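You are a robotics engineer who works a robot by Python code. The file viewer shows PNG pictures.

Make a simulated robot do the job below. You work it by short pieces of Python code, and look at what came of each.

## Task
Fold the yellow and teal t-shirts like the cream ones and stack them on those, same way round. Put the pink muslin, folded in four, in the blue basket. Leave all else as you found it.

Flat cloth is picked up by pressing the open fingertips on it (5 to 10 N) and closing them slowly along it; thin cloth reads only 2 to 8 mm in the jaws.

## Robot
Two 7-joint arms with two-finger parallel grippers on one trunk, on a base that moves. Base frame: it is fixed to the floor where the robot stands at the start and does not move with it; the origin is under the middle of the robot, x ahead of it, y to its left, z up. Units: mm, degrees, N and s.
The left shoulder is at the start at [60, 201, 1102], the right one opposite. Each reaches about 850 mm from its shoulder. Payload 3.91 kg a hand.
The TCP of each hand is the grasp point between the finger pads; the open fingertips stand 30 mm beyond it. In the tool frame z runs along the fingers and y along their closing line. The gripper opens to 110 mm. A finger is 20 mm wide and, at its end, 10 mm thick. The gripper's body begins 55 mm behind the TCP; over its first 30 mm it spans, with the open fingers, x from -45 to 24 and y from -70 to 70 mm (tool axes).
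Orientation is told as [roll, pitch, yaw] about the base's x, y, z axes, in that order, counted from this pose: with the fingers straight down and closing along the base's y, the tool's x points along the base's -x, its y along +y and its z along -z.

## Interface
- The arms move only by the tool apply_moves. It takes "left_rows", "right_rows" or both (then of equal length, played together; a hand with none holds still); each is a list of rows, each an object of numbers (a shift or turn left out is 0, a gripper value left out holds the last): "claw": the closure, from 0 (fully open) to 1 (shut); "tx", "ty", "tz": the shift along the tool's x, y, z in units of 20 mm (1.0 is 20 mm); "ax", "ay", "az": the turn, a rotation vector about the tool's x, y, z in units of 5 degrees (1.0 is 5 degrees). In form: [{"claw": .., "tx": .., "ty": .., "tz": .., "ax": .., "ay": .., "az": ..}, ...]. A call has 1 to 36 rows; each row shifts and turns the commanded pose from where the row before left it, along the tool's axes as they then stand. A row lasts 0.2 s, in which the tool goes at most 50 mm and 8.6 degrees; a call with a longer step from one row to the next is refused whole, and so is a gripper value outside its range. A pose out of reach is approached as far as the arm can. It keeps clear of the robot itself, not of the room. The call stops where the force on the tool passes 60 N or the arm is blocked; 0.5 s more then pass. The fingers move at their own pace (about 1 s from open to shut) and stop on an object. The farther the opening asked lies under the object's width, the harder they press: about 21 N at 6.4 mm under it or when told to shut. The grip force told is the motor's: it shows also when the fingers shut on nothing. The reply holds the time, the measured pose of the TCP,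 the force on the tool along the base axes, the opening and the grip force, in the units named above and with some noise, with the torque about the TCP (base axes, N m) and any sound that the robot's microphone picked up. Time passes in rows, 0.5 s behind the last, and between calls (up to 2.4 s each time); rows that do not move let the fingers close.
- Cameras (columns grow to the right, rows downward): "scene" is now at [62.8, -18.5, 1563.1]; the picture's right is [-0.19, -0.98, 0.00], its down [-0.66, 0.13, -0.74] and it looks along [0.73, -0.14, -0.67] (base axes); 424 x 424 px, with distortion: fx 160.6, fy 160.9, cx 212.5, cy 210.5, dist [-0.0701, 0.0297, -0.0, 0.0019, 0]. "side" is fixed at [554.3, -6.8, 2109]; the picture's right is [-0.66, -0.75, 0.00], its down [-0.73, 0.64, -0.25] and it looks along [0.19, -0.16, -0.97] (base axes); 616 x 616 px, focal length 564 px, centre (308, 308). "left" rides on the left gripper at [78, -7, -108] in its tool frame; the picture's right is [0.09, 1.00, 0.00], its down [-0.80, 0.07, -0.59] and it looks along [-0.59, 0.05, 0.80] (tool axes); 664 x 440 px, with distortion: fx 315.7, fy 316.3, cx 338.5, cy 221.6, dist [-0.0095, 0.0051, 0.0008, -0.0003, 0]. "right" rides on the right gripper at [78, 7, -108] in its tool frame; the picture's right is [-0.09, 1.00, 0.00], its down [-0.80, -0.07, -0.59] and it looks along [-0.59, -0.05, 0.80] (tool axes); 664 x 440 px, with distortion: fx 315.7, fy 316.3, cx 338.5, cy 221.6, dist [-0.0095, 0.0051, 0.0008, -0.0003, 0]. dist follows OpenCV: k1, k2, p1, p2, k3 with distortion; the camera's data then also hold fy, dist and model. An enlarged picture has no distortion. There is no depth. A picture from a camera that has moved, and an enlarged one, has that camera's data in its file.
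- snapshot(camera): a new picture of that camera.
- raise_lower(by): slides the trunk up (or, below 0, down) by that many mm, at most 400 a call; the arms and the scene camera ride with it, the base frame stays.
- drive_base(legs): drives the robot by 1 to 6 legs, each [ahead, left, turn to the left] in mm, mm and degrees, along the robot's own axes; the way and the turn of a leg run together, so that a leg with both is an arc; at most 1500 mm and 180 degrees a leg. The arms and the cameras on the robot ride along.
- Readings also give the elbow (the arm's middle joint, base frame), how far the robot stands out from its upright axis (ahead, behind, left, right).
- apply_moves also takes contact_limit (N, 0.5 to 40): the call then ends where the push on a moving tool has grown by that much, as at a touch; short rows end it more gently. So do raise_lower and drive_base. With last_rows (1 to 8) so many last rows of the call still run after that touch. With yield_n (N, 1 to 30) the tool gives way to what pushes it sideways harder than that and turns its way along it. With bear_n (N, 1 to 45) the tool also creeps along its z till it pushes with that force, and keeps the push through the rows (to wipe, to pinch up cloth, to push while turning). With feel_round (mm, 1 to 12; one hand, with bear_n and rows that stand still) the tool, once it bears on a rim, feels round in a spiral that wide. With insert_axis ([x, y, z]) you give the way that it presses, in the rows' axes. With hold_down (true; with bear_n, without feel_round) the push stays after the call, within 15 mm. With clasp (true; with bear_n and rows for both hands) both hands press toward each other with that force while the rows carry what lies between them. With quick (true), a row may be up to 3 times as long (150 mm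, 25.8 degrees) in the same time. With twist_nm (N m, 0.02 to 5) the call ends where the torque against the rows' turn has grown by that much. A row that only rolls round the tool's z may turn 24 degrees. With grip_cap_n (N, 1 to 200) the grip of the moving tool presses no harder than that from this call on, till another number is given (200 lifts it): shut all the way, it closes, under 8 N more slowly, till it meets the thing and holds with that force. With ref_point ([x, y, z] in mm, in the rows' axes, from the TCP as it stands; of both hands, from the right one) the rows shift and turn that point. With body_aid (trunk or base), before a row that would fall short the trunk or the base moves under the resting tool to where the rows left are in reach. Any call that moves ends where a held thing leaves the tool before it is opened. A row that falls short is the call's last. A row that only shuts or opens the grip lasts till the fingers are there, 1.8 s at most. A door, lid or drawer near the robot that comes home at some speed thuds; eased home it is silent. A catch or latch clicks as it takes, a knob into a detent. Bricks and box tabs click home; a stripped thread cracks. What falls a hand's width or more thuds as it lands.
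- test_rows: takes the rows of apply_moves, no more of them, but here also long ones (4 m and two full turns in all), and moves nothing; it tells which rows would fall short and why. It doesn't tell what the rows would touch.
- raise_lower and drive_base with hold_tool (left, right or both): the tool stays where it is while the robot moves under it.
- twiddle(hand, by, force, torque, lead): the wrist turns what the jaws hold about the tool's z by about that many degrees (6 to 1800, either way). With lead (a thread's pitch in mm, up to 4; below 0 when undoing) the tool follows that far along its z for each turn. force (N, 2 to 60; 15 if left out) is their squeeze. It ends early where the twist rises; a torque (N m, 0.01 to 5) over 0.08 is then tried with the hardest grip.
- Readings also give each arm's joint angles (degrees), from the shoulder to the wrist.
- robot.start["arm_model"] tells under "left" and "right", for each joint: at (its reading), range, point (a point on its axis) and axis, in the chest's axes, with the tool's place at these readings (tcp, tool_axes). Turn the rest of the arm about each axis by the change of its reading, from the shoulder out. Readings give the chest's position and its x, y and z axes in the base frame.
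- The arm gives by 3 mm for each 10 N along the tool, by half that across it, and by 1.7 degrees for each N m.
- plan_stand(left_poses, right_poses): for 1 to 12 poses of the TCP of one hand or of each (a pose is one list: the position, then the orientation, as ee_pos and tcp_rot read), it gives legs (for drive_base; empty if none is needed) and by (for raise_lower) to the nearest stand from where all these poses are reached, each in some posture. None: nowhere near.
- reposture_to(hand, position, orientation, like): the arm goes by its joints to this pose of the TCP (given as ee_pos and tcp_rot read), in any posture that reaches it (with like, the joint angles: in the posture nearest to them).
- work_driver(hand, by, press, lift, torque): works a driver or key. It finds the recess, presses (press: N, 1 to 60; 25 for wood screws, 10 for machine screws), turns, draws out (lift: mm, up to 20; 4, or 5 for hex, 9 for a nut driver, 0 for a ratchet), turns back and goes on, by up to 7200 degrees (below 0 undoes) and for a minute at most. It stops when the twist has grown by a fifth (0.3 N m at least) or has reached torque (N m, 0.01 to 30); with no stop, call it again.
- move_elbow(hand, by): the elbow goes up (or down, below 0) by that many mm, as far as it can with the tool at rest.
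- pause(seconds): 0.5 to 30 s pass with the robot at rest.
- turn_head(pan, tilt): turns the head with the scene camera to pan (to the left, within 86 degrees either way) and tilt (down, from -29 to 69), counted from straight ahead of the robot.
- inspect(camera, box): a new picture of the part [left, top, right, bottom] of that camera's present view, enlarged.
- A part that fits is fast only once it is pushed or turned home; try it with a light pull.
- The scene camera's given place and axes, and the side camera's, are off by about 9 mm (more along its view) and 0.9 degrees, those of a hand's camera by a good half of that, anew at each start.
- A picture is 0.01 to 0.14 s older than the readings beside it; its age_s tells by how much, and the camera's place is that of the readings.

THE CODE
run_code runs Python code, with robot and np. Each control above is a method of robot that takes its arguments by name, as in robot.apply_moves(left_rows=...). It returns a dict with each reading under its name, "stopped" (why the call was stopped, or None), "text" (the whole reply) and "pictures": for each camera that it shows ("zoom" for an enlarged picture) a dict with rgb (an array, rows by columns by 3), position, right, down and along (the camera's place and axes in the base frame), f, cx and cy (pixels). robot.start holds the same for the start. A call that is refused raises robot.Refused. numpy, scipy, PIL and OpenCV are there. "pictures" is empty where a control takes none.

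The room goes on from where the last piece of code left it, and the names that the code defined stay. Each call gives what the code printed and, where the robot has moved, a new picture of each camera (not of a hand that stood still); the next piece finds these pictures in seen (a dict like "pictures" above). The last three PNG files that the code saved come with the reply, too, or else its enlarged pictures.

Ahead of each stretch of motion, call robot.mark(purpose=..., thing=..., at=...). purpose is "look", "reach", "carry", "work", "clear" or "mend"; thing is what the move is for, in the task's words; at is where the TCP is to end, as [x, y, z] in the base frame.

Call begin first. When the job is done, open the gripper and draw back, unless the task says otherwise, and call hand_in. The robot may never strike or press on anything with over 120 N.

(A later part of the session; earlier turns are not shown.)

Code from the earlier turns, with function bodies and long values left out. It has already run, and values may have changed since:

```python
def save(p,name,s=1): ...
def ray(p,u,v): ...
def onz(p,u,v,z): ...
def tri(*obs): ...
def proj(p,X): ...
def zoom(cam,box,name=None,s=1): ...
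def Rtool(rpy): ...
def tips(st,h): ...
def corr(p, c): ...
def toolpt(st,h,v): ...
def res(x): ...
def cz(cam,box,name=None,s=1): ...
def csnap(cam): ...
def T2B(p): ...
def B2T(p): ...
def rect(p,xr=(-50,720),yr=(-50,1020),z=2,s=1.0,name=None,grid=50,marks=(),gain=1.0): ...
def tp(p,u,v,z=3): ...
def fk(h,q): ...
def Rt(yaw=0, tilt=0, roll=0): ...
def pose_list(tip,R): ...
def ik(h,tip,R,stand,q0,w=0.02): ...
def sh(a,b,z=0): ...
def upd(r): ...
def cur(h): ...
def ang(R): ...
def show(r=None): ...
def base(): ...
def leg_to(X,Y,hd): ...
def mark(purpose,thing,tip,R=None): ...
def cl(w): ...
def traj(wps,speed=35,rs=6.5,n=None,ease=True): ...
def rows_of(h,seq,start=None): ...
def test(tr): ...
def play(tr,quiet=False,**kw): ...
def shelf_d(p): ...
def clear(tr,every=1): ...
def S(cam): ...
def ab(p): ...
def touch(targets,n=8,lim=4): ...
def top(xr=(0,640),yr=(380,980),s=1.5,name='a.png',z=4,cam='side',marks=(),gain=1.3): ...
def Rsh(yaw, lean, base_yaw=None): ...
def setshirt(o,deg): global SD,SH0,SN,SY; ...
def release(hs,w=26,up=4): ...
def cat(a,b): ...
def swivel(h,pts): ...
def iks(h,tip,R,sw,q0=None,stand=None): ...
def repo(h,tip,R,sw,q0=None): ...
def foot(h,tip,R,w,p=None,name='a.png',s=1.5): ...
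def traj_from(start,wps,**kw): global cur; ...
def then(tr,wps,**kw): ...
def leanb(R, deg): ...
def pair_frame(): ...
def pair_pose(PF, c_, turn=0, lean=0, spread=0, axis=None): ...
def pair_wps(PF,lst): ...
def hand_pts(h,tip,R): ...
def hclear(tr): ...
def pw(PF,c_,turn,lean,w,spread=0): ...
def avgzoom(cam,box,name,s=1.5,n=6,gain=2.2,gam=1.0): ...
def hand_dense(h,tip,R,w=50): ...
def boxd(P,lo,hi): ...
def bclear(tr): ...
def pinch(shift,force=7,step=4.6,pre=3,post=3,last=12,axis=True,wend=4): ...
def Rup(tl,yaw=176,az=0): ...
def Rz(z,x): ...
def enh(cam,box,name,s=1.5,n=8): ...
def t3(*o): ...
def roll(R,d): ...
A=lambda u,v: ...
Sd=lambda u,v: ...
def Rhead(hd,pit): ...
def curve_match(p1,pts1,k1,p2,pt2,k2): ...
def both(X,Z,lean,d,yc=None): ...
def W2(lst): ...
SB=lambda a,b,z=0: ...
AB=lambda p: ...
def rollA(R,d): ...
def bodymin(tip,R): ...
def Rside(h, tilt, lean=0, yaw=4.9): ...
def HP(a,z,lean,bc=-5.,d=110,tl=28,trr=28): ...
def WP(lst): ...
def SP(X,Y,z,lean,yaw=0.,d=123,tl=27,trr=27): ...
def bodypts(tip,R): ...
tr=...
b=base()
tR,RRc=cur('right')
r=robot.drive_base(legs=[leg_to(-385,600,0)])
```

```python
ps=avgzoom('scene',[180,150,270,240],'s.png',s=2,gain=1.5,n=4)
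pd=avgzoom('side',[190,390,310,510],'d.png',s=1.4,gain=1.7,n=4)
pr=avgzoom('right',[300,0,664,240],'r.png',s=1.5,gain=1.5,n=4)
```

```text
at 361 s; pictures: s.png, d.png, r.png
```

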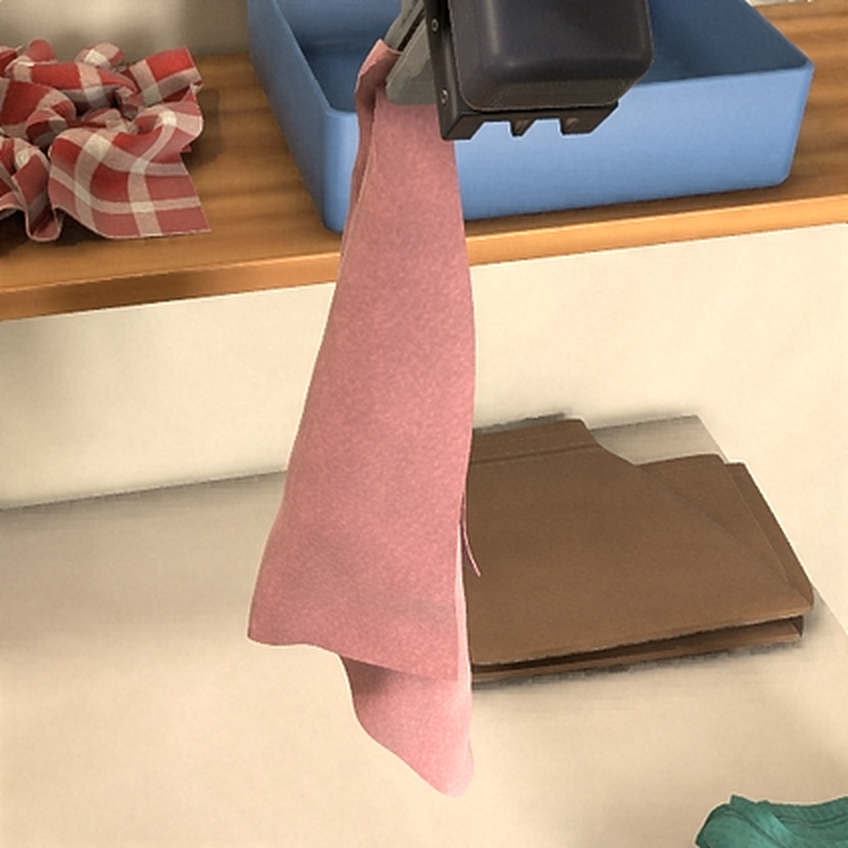

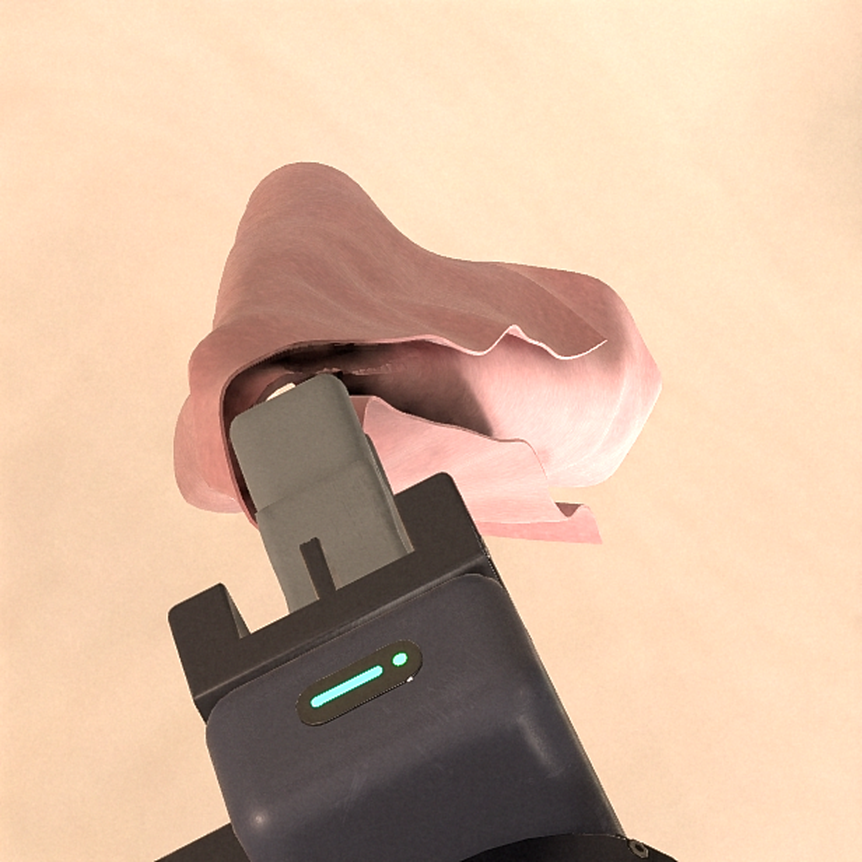

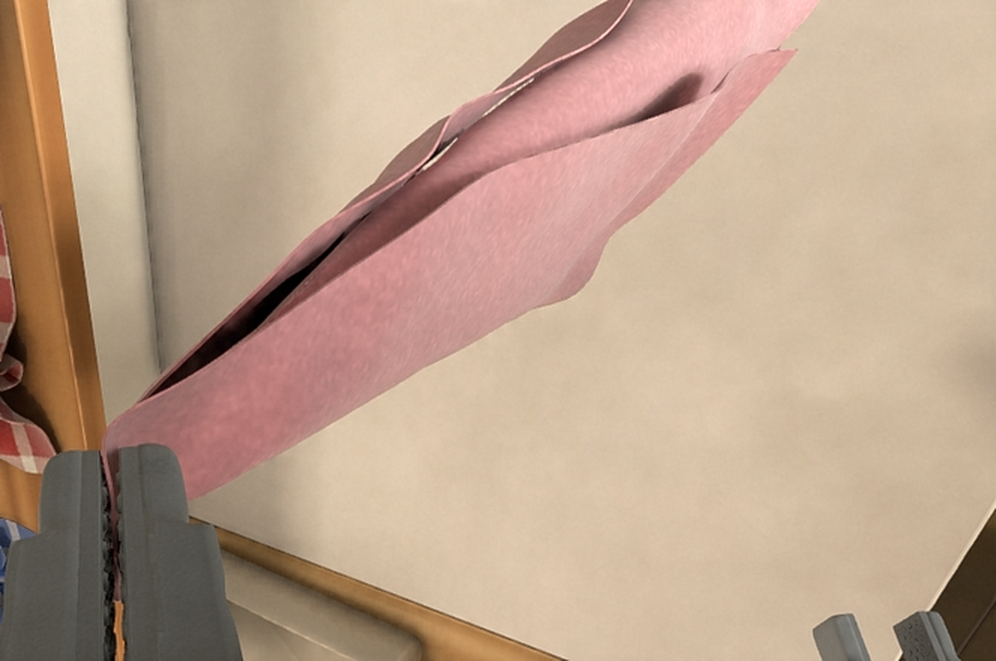

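```python
for n,a,b in [('A',(602,543),(457,681)),('C',(607,341),(480,576)),('D',(661,388),(462,795)),('nearfold',(178,470),(249,637))]:
    print(n,t3((pd,a[0]/1.4,a[1]/1.4),(ps,b[0]/2,b[1]/2)))
print('A2',t3((pd,602/1.4,543/1.4),(pr,797/1.5,50/1.5)))
print(cur('right')[0])
```

```text
A (array([130.1, 420.9, 329.2]), [0.0, 0.0])
C (array([171.3, 399.5, 352.4]), [0.0, 0.0])
D (array([160.1, 398.9, 205.7]), [1.6, 1.6])
nearfold (array([189.3, 506.5, 317.4]), [0.6, 0.6])
A2 (array([130.2, 419.9, 347.5]), [0.1, 0.1])
[169.7156728  445.09861366 601.27935795]
at 361 s; pictures: none, as the robot has not moved
```

```python
Rpres=Rsh(36,30,-14)
tr=traj({'right':[(np.array([198,540,545.]),Rsh(64,37,-5)),(np.array([225,645,490.]),Rpres)],
         'left':[(np.array([62,700,215.]),Rsh(-48,58,-14),34),(np.array([92,675,238.]),Rhead(-6,-14),36)]},speed=15,rs=6)
clear(tr)
if test(tr):
    mark('reach','pink muslin',np.array([200,655,220.]),Rhead(-6,-14))
    r=play(tr)
```

```text
right wrist-shelf 436 forearm-shelf 436 ik err 0.0 q end [-53.  53. -36.  42. -10.  78.  -8.] elbow [-161.  532.  635.] wrist [111. 673. 694.]
left wrist-shelf 516 forearm-shelf 516 ik err 0.0 q end [-21.  54.   0. 140.  21. -88. -16.] elbow [-64. 777. 589.] wrist [-135.  699.  295.]
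wrist-wrist 468 elbows 267
19 rows: every row is in reach
t 366.0 stopped None []
  left tip [ 91.8 674.9 237.8] ytr [-6.4 75.8  0.4] F [ 0.5 -0.1 -0.3] w 34.3 g 0.1 elb [-64. 776. 589.] q [-22.  54.   0. 140.  21. -88. -16.]
  right tip [225.2 644.6 490.5] ytr [ 40.   18.8 -23.8] F [ 0.4  0.3 -0.6] w 2.0 g 14.5 elb [-162.  526.  639.] q [-53.  51. -34.  44. -12.  78.  -7.]
at 366 s; pictures: scene, right, left, side
```

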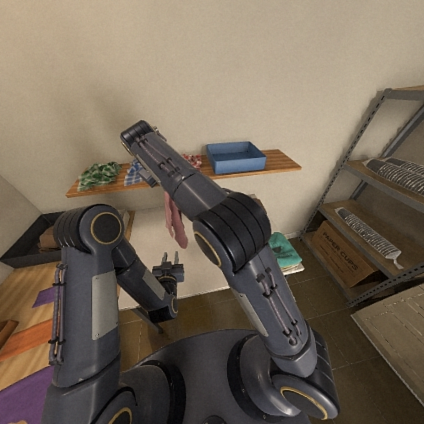

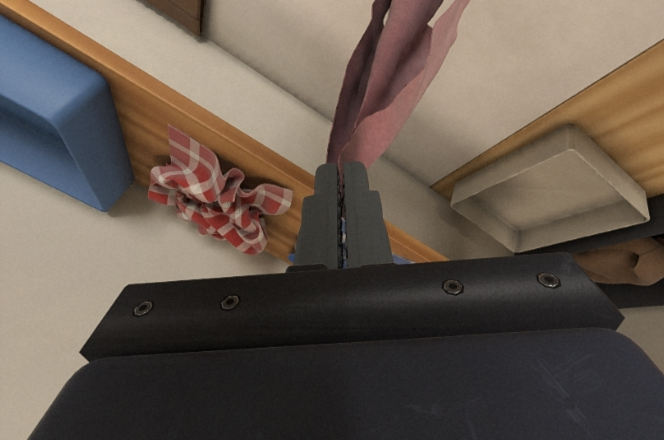

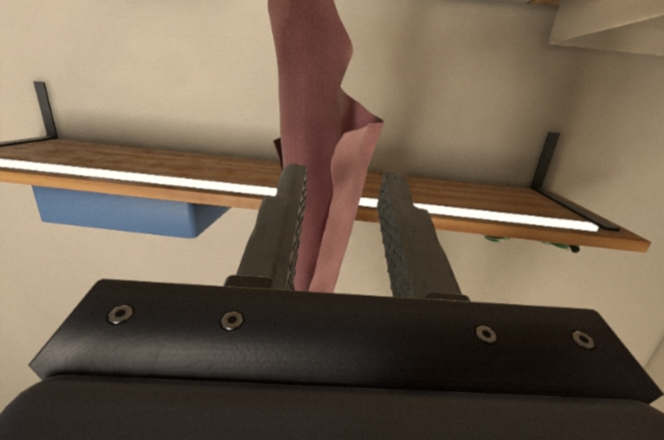

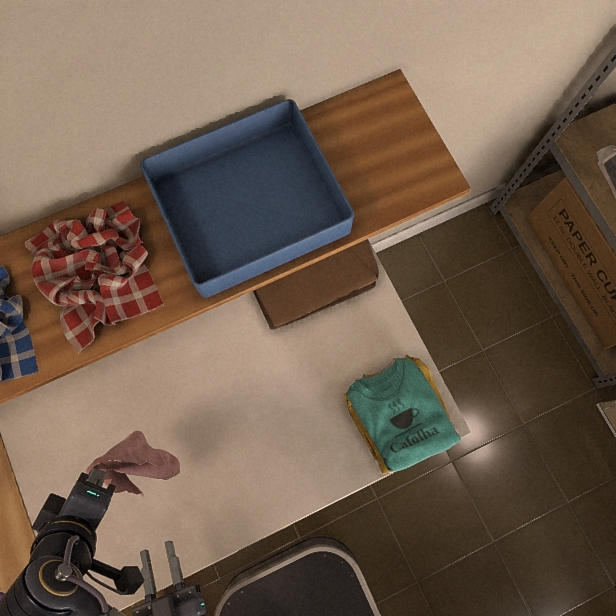

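```python
ps=avgzoom('scene',[145,185,215,255],'s.png',s=2,gain=1.5,n=3)
pd=avgzoom('side',[85,410,185,510],'d.png',s=1.4,gain=1.7,n=3)
pl=avgzoom('left',[230,40,450,240],'l.png',s=1.5,gain=1.7,n=3)
```

```text
at 368 s; pictures: s.png, d.png, l.png
```

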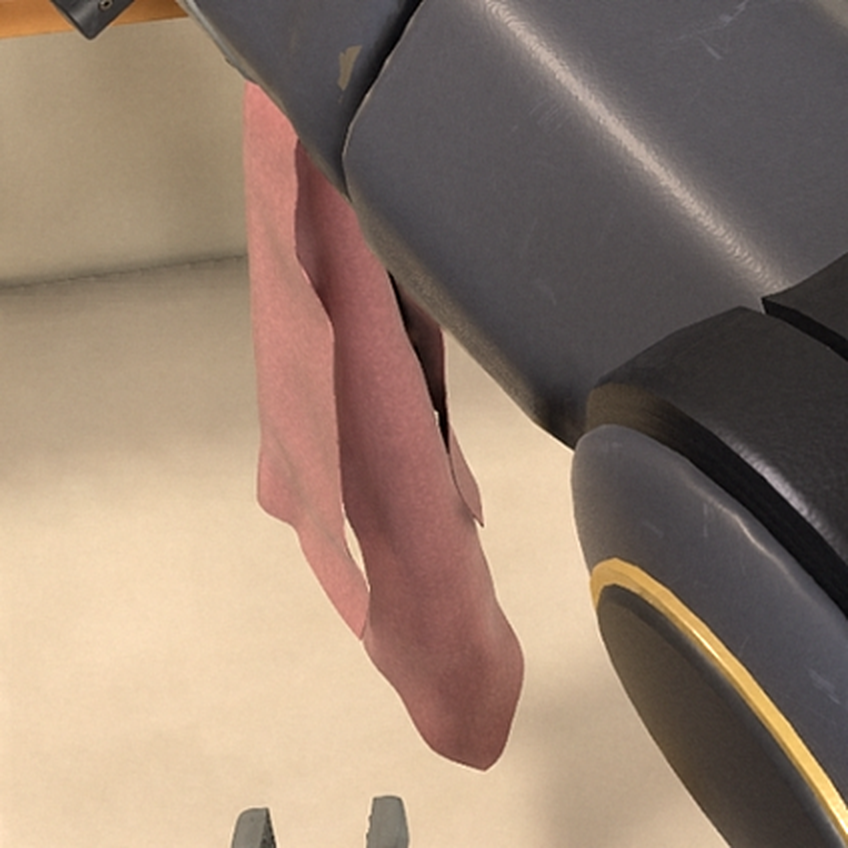

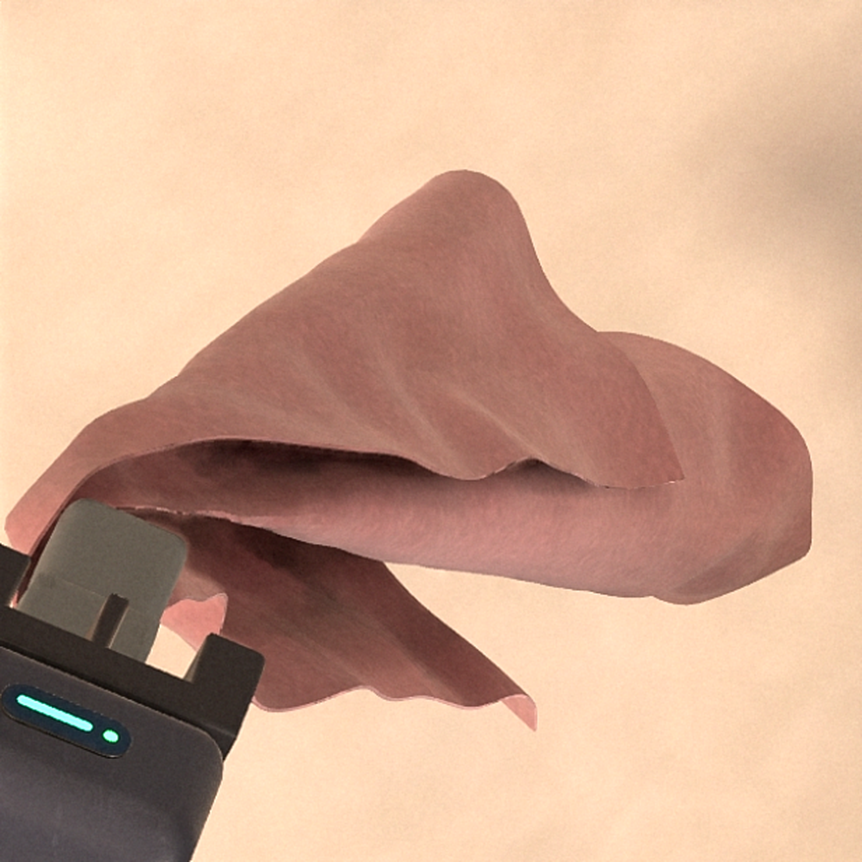

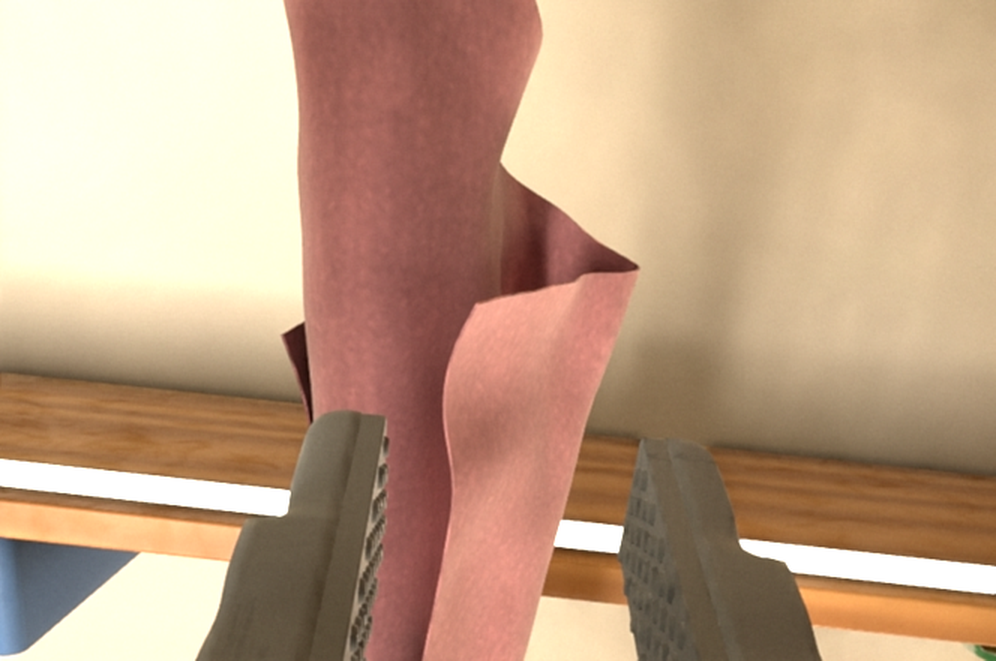

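```python
print('A',t3((pd,536/1.4,730/1.4),(ps,362/2,640/2)),t3((pd,536/1.4,730/1.4),(pl,476/1.5,304/1.5)),t3((ps,362/2,640/2),(pl,476/1.5,304/1.5)))
eAB=[(476,304),(452,350),(443,400),(451,470),(443,560),(425,660)]
for q in [(525,697),(480,706),(420,699),(365,688)]: print('AB',curve_match(pl,eAB,1.5,pd,q,1.4)[:2])
eAD=[(476,304),(520,293),(578,280),(600,272),(638,268)]
for q in [(330,595),(297,530),(260,505)]: print('AD',curve_match(pl,eAD,1.5,ps,q,2)[:2])
print('C',t3((pd,683/1.4,481/1.4),(ps,483/2,526/2)),'D',t3((pd,808/1.4,555/1.4),(ps,487/2,770/2)))
```

```text
A (array([183.6, 663. , 219.3]), [0.5, 0.5]) (array([183.4, 661.4, 224.1]), [0.8, 0.8]) (array([179.9, 661.5, 223.6]), [0.4, 0.4])
AB (array([189.5, 654.7, 249.8]), 0.0)
AB (array([190.6, 657.3, 273.9]), 0.0)
AB (array([194.6, 654.6, 318. ]), 0.5)
AB (array([201. , 657.9, 322.4]), 4.8)
AD (array([207.2, 673.9, 221.3]), 0.1)
AD (array([245.7, 686.5, 220. ]), 0.0)
AD (array([264.6, 700.8, 218.3]), 1.0)
C (array([217. , 610.8, 236.9]), [0.4, 0.4]) D (array([199.1, 624.7,  95.4]), [1.9, 1.9])
at 368 s; pictures: none, as the robot has not moved
```

```python
RA=Rhead(10,-15); TA=np.array([213,666,234.])
tr=traj({'left':[(TA-60*RA[:,2],RA,32),(TA,RA,32)]},speed=14,rs=5)
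clear(tr)
if test(tr):
    mark('reach','pink muslin',TA,RA)
    r=play(tr)
    pd=avgzoom('side',[105,440,175,510],'d.png',s=1.3,gain=1.7,n=2)
    pl=avgzoom('left',[250,80,430,260],'l.png',s=1.5,gain=1.7,n=2)
```

```text
left wrist-shelf 433 forearm-shelf 433 ik err 0.0 q end [-22.  58.   3. 112.  40. -74. -29.] elbow [-52. 765. 571.] wrist [-11. 627. 295.]
12 rows: every row is in reach
t 370.5 stopped None []
  left tip [213.4 665.5 234.6] ytr [10.9 75.1 -1. ] F [ 0.7 -0.1 -0.3] w 31.6 g 0.0 elb [-53. 761. 574.] q [-22.  58.   2. 113.  40. -74. -28.]
  right tip [225.5 644.6 490.4] ytr [ 39.9  18.8 -23.8] F [ 0.5  0.4 -0.7] w 2.0 g 15.1 elb [-162.  526.  639.] q [-53.  51. -34.  44. -12.  78.  -7.]
at 371 s; pictures: scene, left, side, d.png, l.png
```

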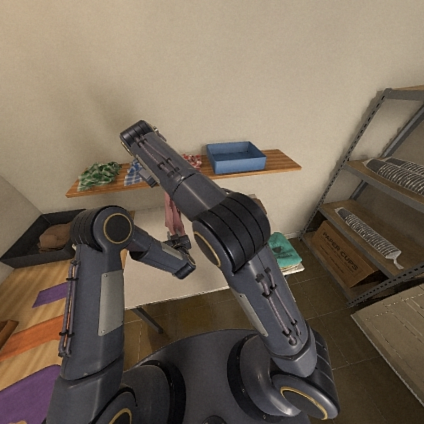

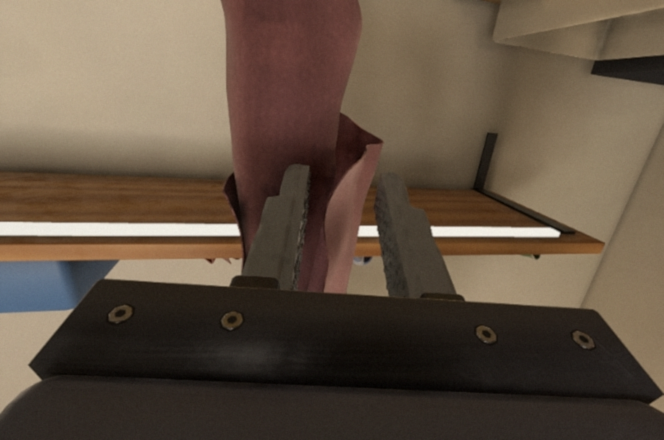

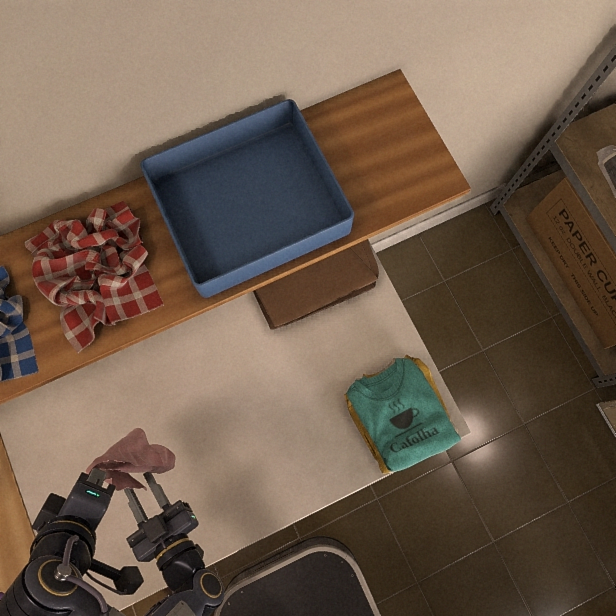

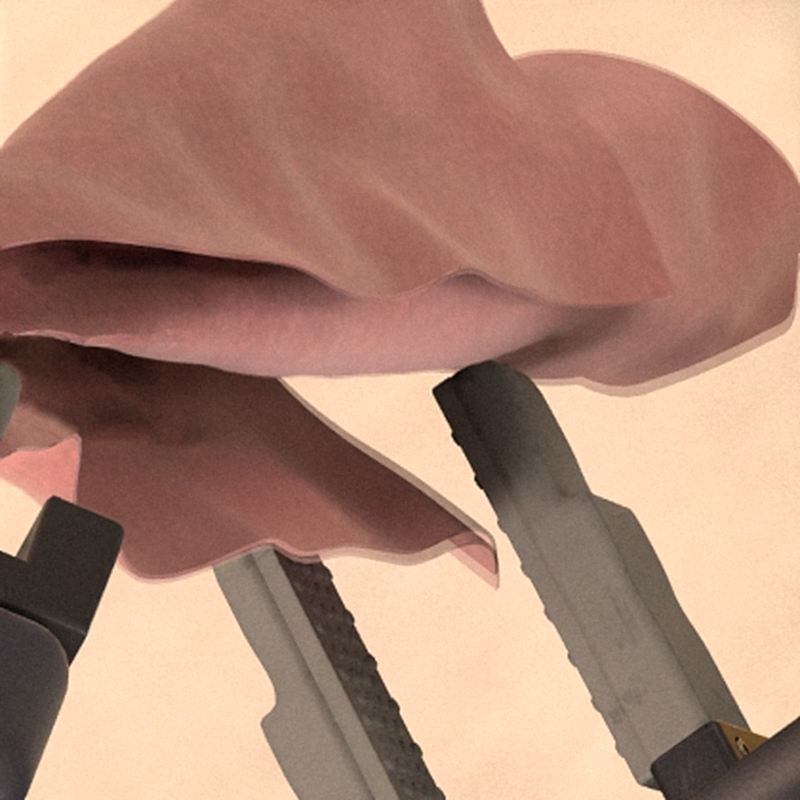

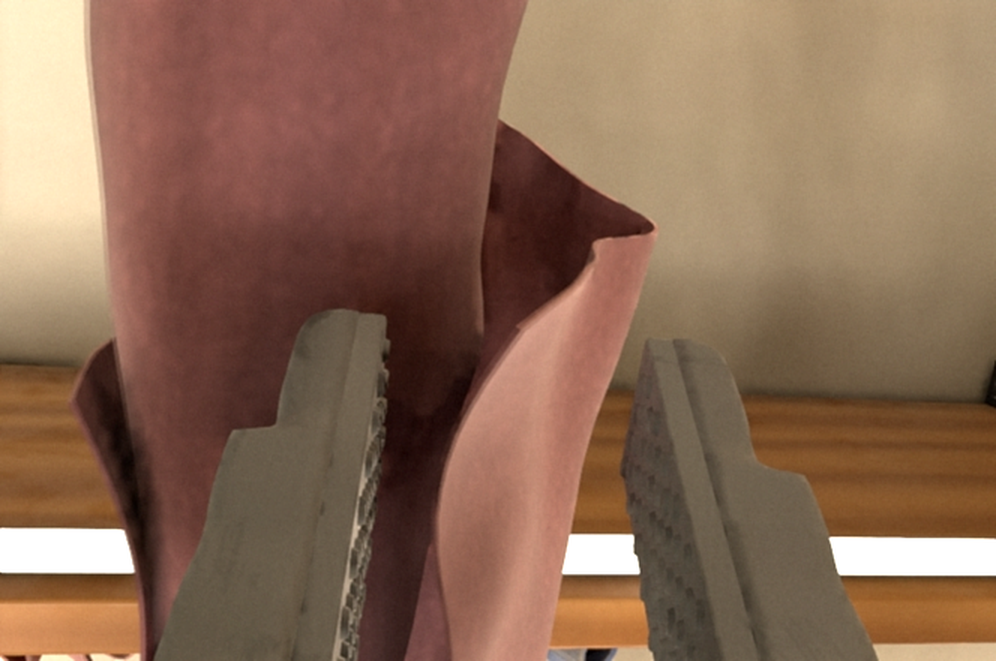

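```python
pd=avgzoom('side',[105,440,175,510],'d.png',s=1.3,gain=1.7,n=2)
pl=avgzoom('left',[250,80,430,260],'l.png',s=1.5,gain=1.7,n=2)
print(t3((pd,497/1.3,580/1.3),(pl,518/1.5,328/1.5)))
```

```text
(array([188.8, 659.2, 221.2]), [1.0, 1.0])
at 372 s; pictures: d.png, l.png
```

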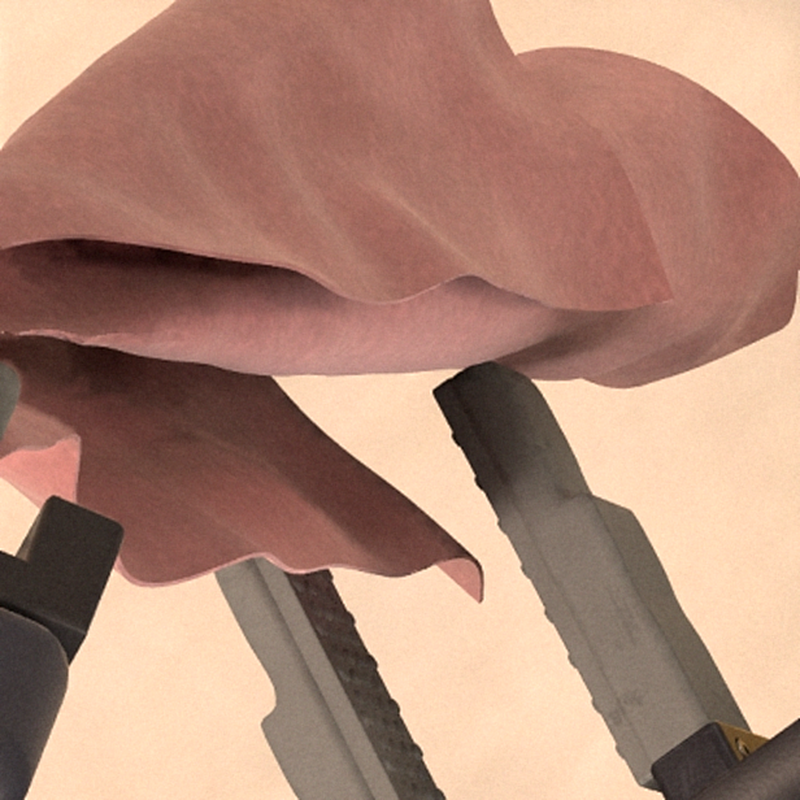

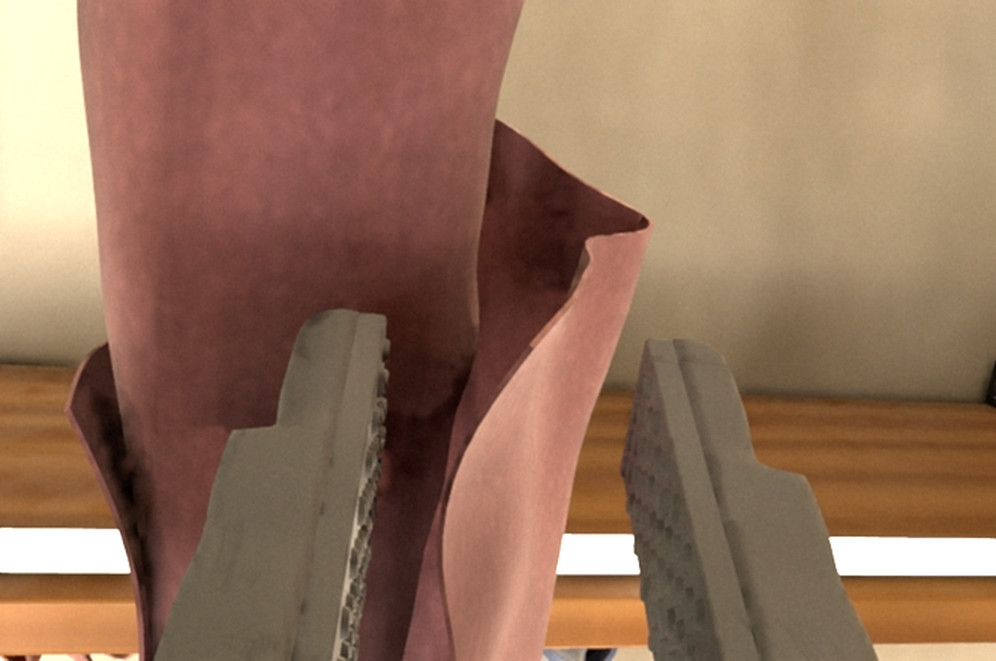

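```python
r=robot.apply_moves(left_rows=[{'claw':cl(19)},{'claw':1.0},{}]); upd(r); show(r)
pd=avgzoom('side',[105,440,175,510],'d.png',s=1.3,gain=1.7,n=2)
pl=avgzoom('left',[250,80,430,260],'l.png',s=1.5,gain=1.7,n=2)
```

```text
t 373.1 stopped None []
  left tip [213.  665.4 234. ] ytr [10.9 75.  -1.1] F [ 0.4 -0.1 -0.2] w 2.0 g 21.0 elb [-53. 761. 574.] q [-22.  58.   2. 113.  40. -74. -28.]
  right tip [225.5 644.6 490.4] ytr [ 39.9  18.8 -23.8] F [ 0.5  0.3 -0.7] w 2.0 g 15.1 elb [-162.  526.  639.] q [-53.  51. -34.  44. -12.  78.  -7.]
at 374 s; pictures: scene, left, side, d.png, l.png
```

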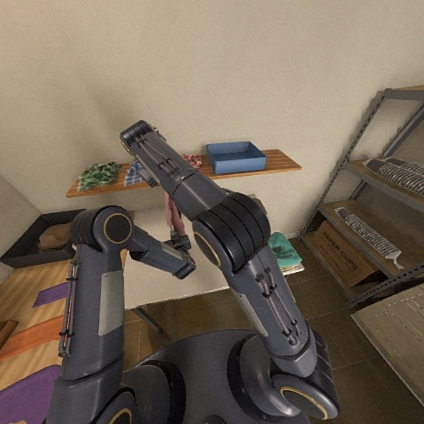

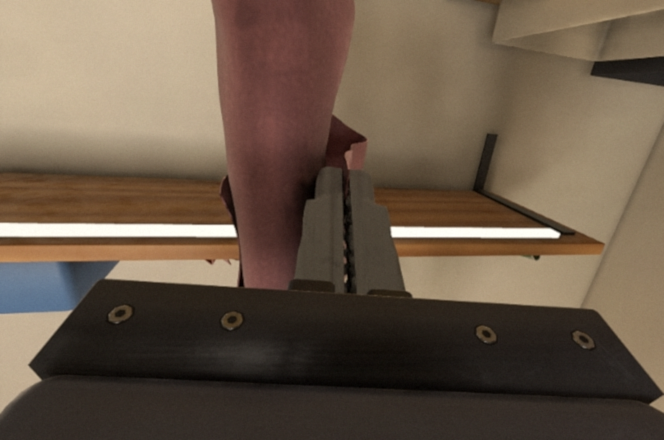

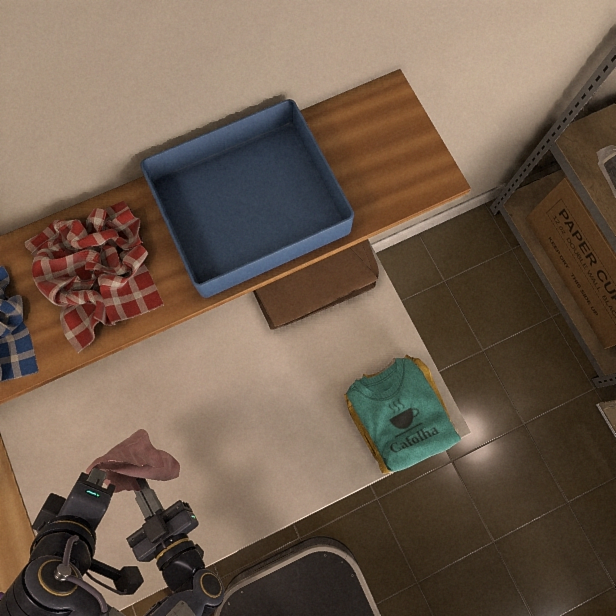

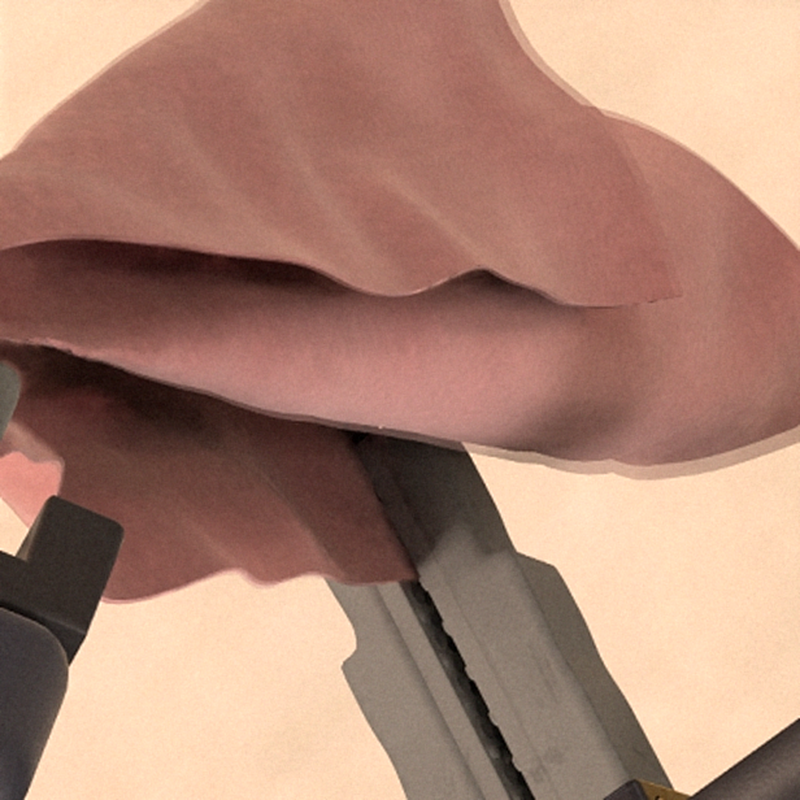

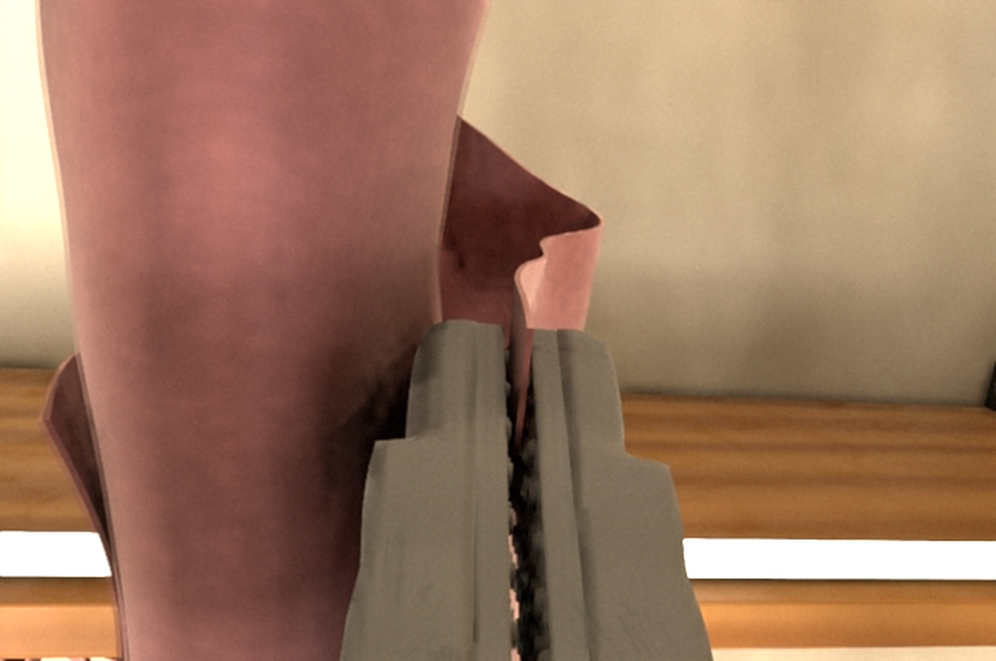

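```python
YM=630
def MP(X,Z,d,leanL,yawR,tiltR,hdR,dzR=12,dxR=0):
    return {'left':(np.array([X,YM+d/2,Z]),Rsh(-90,leanL,0)),'right':(np.array([X+dxR,YM-d/2,Z+dzR]),Rsh(yawR,tiltR,hdR))}
E=MP(70,385,244,28,-88,58,78)
wps={'left':[(np.array([185,700,265.]),Rsh(-22,66,4)),(np.array([130,740,325.]),Rsh(-58,48,0)),E['left']],
     'right':[(np.array([190,600,485.]),Rsh(0,30,15)),(np.array([130,545,450.]),Rsh(-45,42,55)),E['right']]}
tr=traj(wps,speed=26,rs=7)
print([round(float(np.linalg.norm(a[0]-b[0]))) for a,b in zip(tr['left'],tr['right'])]); clear(tr)
if test(tr):
    mark('work','pink muslin',*E['right'])
    r=play(tr)
    ps=avgzoom('scene',[120,170,290,340],'s.png',s=2,gain=1.5,n=3)
```

```text
[256, 254, 251, 249, 246, 244, 242, 240, 238, 236, 235, 233, 233, 232, 232, 232, 232, 232, 233, 235, 237, 239, 241, 243, 244]
left wrist-shelf 433 forearm-shelf 433 ik err 65.3 q end [  33.   55.  103.  120.   90. -107. -172.] elbow [ -85. 1013.  497.] wrist [-82. 709. 567.]
right wrist-shelf 412 forearm-shelf 412 ik err 0.0 q end [-29.  18. -41. 105.  55.  69.  50.] elbow [-234.  339.  688.] wrist [ 29. 313. 522.]
wrist-wrist 357 elbows 269
25 rows: every row is in reach
t 382.0 stopped None []
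  left tip [ 69.2 751.1 384.8] ytr [-89.5  -0.   28. ] F [ 0.5 -0.2 -0.4] w 2.0 g 20.8 elb [-334.  772.  704.] q [-96.  26. -89. 113.   3.  41. -83.]
  right tip [ 69.8 507.1 397.1] ytr [-76.6 -55.   21.4] F [ 0.1 -0.1 -1.6] w 2.0 g 14.9 elb [-237.  339.  689.] q [-31.  17. -43. 106.  55.  68.  50.]
at 382 s; pictures: scene, right, left, side, s.png
```

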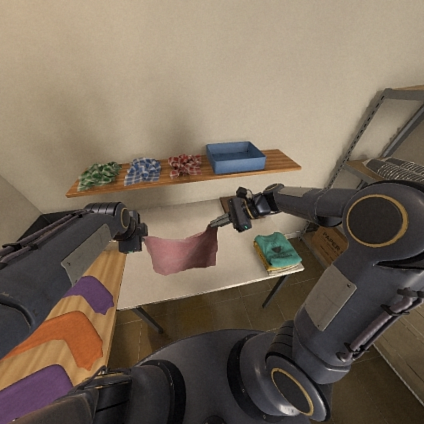

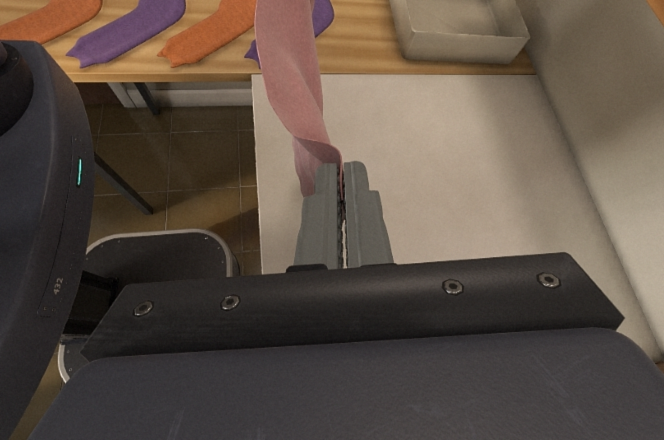

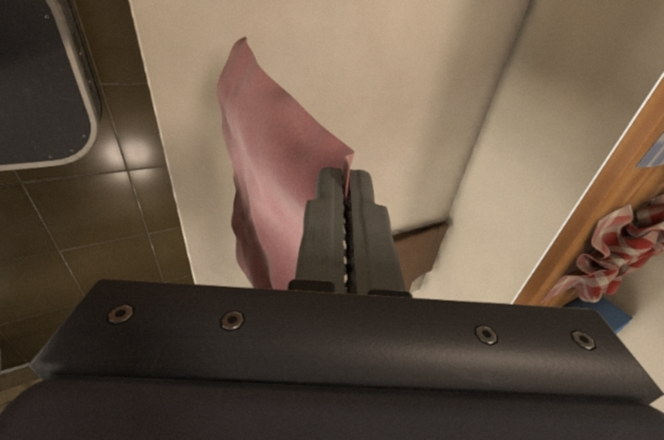

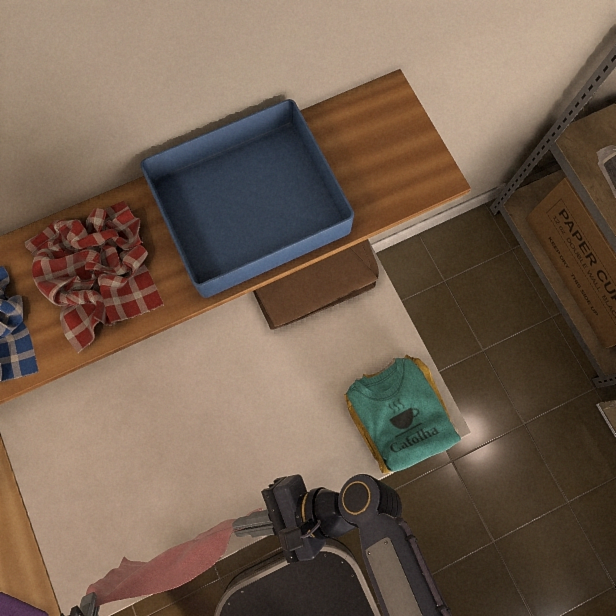

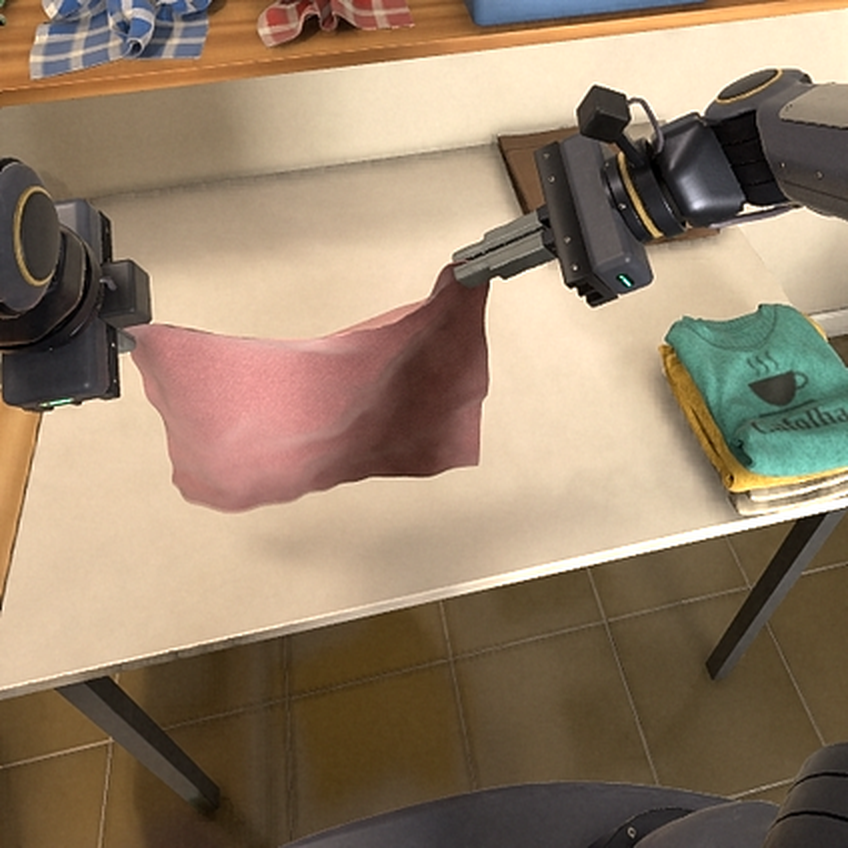

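```python
lst=[MP(-20,345,250,20,-88,60,80),MP(-48,255,254,10,-88,60,84),MP(-25,165,255,6,-88,60,86),MP(60,120,255,4,-88,60,86),MP(170,118,255,8,-86,60,82),MP(262,132,255,14,-84,58,76)]
tr=traj(WP(lst),speed=24,rs=6)
clear(tr)
if test(tr):
    mark('work','pink muslin',*lst[-1]['right'])
    r=play(tr)
    top(xr=(-20,340),yr=(400,860),s=2.2,name='a.png',z=5)
    top(xr=(-20,340),yr=(400,860),s=2.2,name='b.png',z=5,cam='scene')
```

```text
left wrist-shelf 212 forearm-shelf 212 ik err 0.0 q end [ -26.   66.  -41.   72.   24.   40. -100.] elbow [-43. 725. 546.] wrist [205. 757. 360.]
right wrist-shelf 223 forearm-shelf 223 ik err 0.0 q end [ -3.  70. -31.  63.  76.  71.  31.] elbow [ -6. 375. 480.] wrist [214. 309. 269.]
wrist-wrist 449 elbows 358
27 rows: every row is in reach
t 388.9 stopped None []
  left tip [262.4 757.1 133.1] ytr [-90.3  -0.1  14.4] F [ 0.2 -0.1 -0.5] w 2.0 g 20.7 elb [-45. 733. 554.] q [-25.  64. -38.  74.  20.  38. -98.]
  right tip [260.9 504.5 142.4] ytr [-69.6 -53.2  28.4] F [-0.2 -0.6 -1.5] w 2.0 g 15.0 elb [ -5. 376. 484.] q [ -3.  70. -31.  65.  77.  70.  30.]
at 389 s; pictures: scene, right, left, side, a.png, b.png
```

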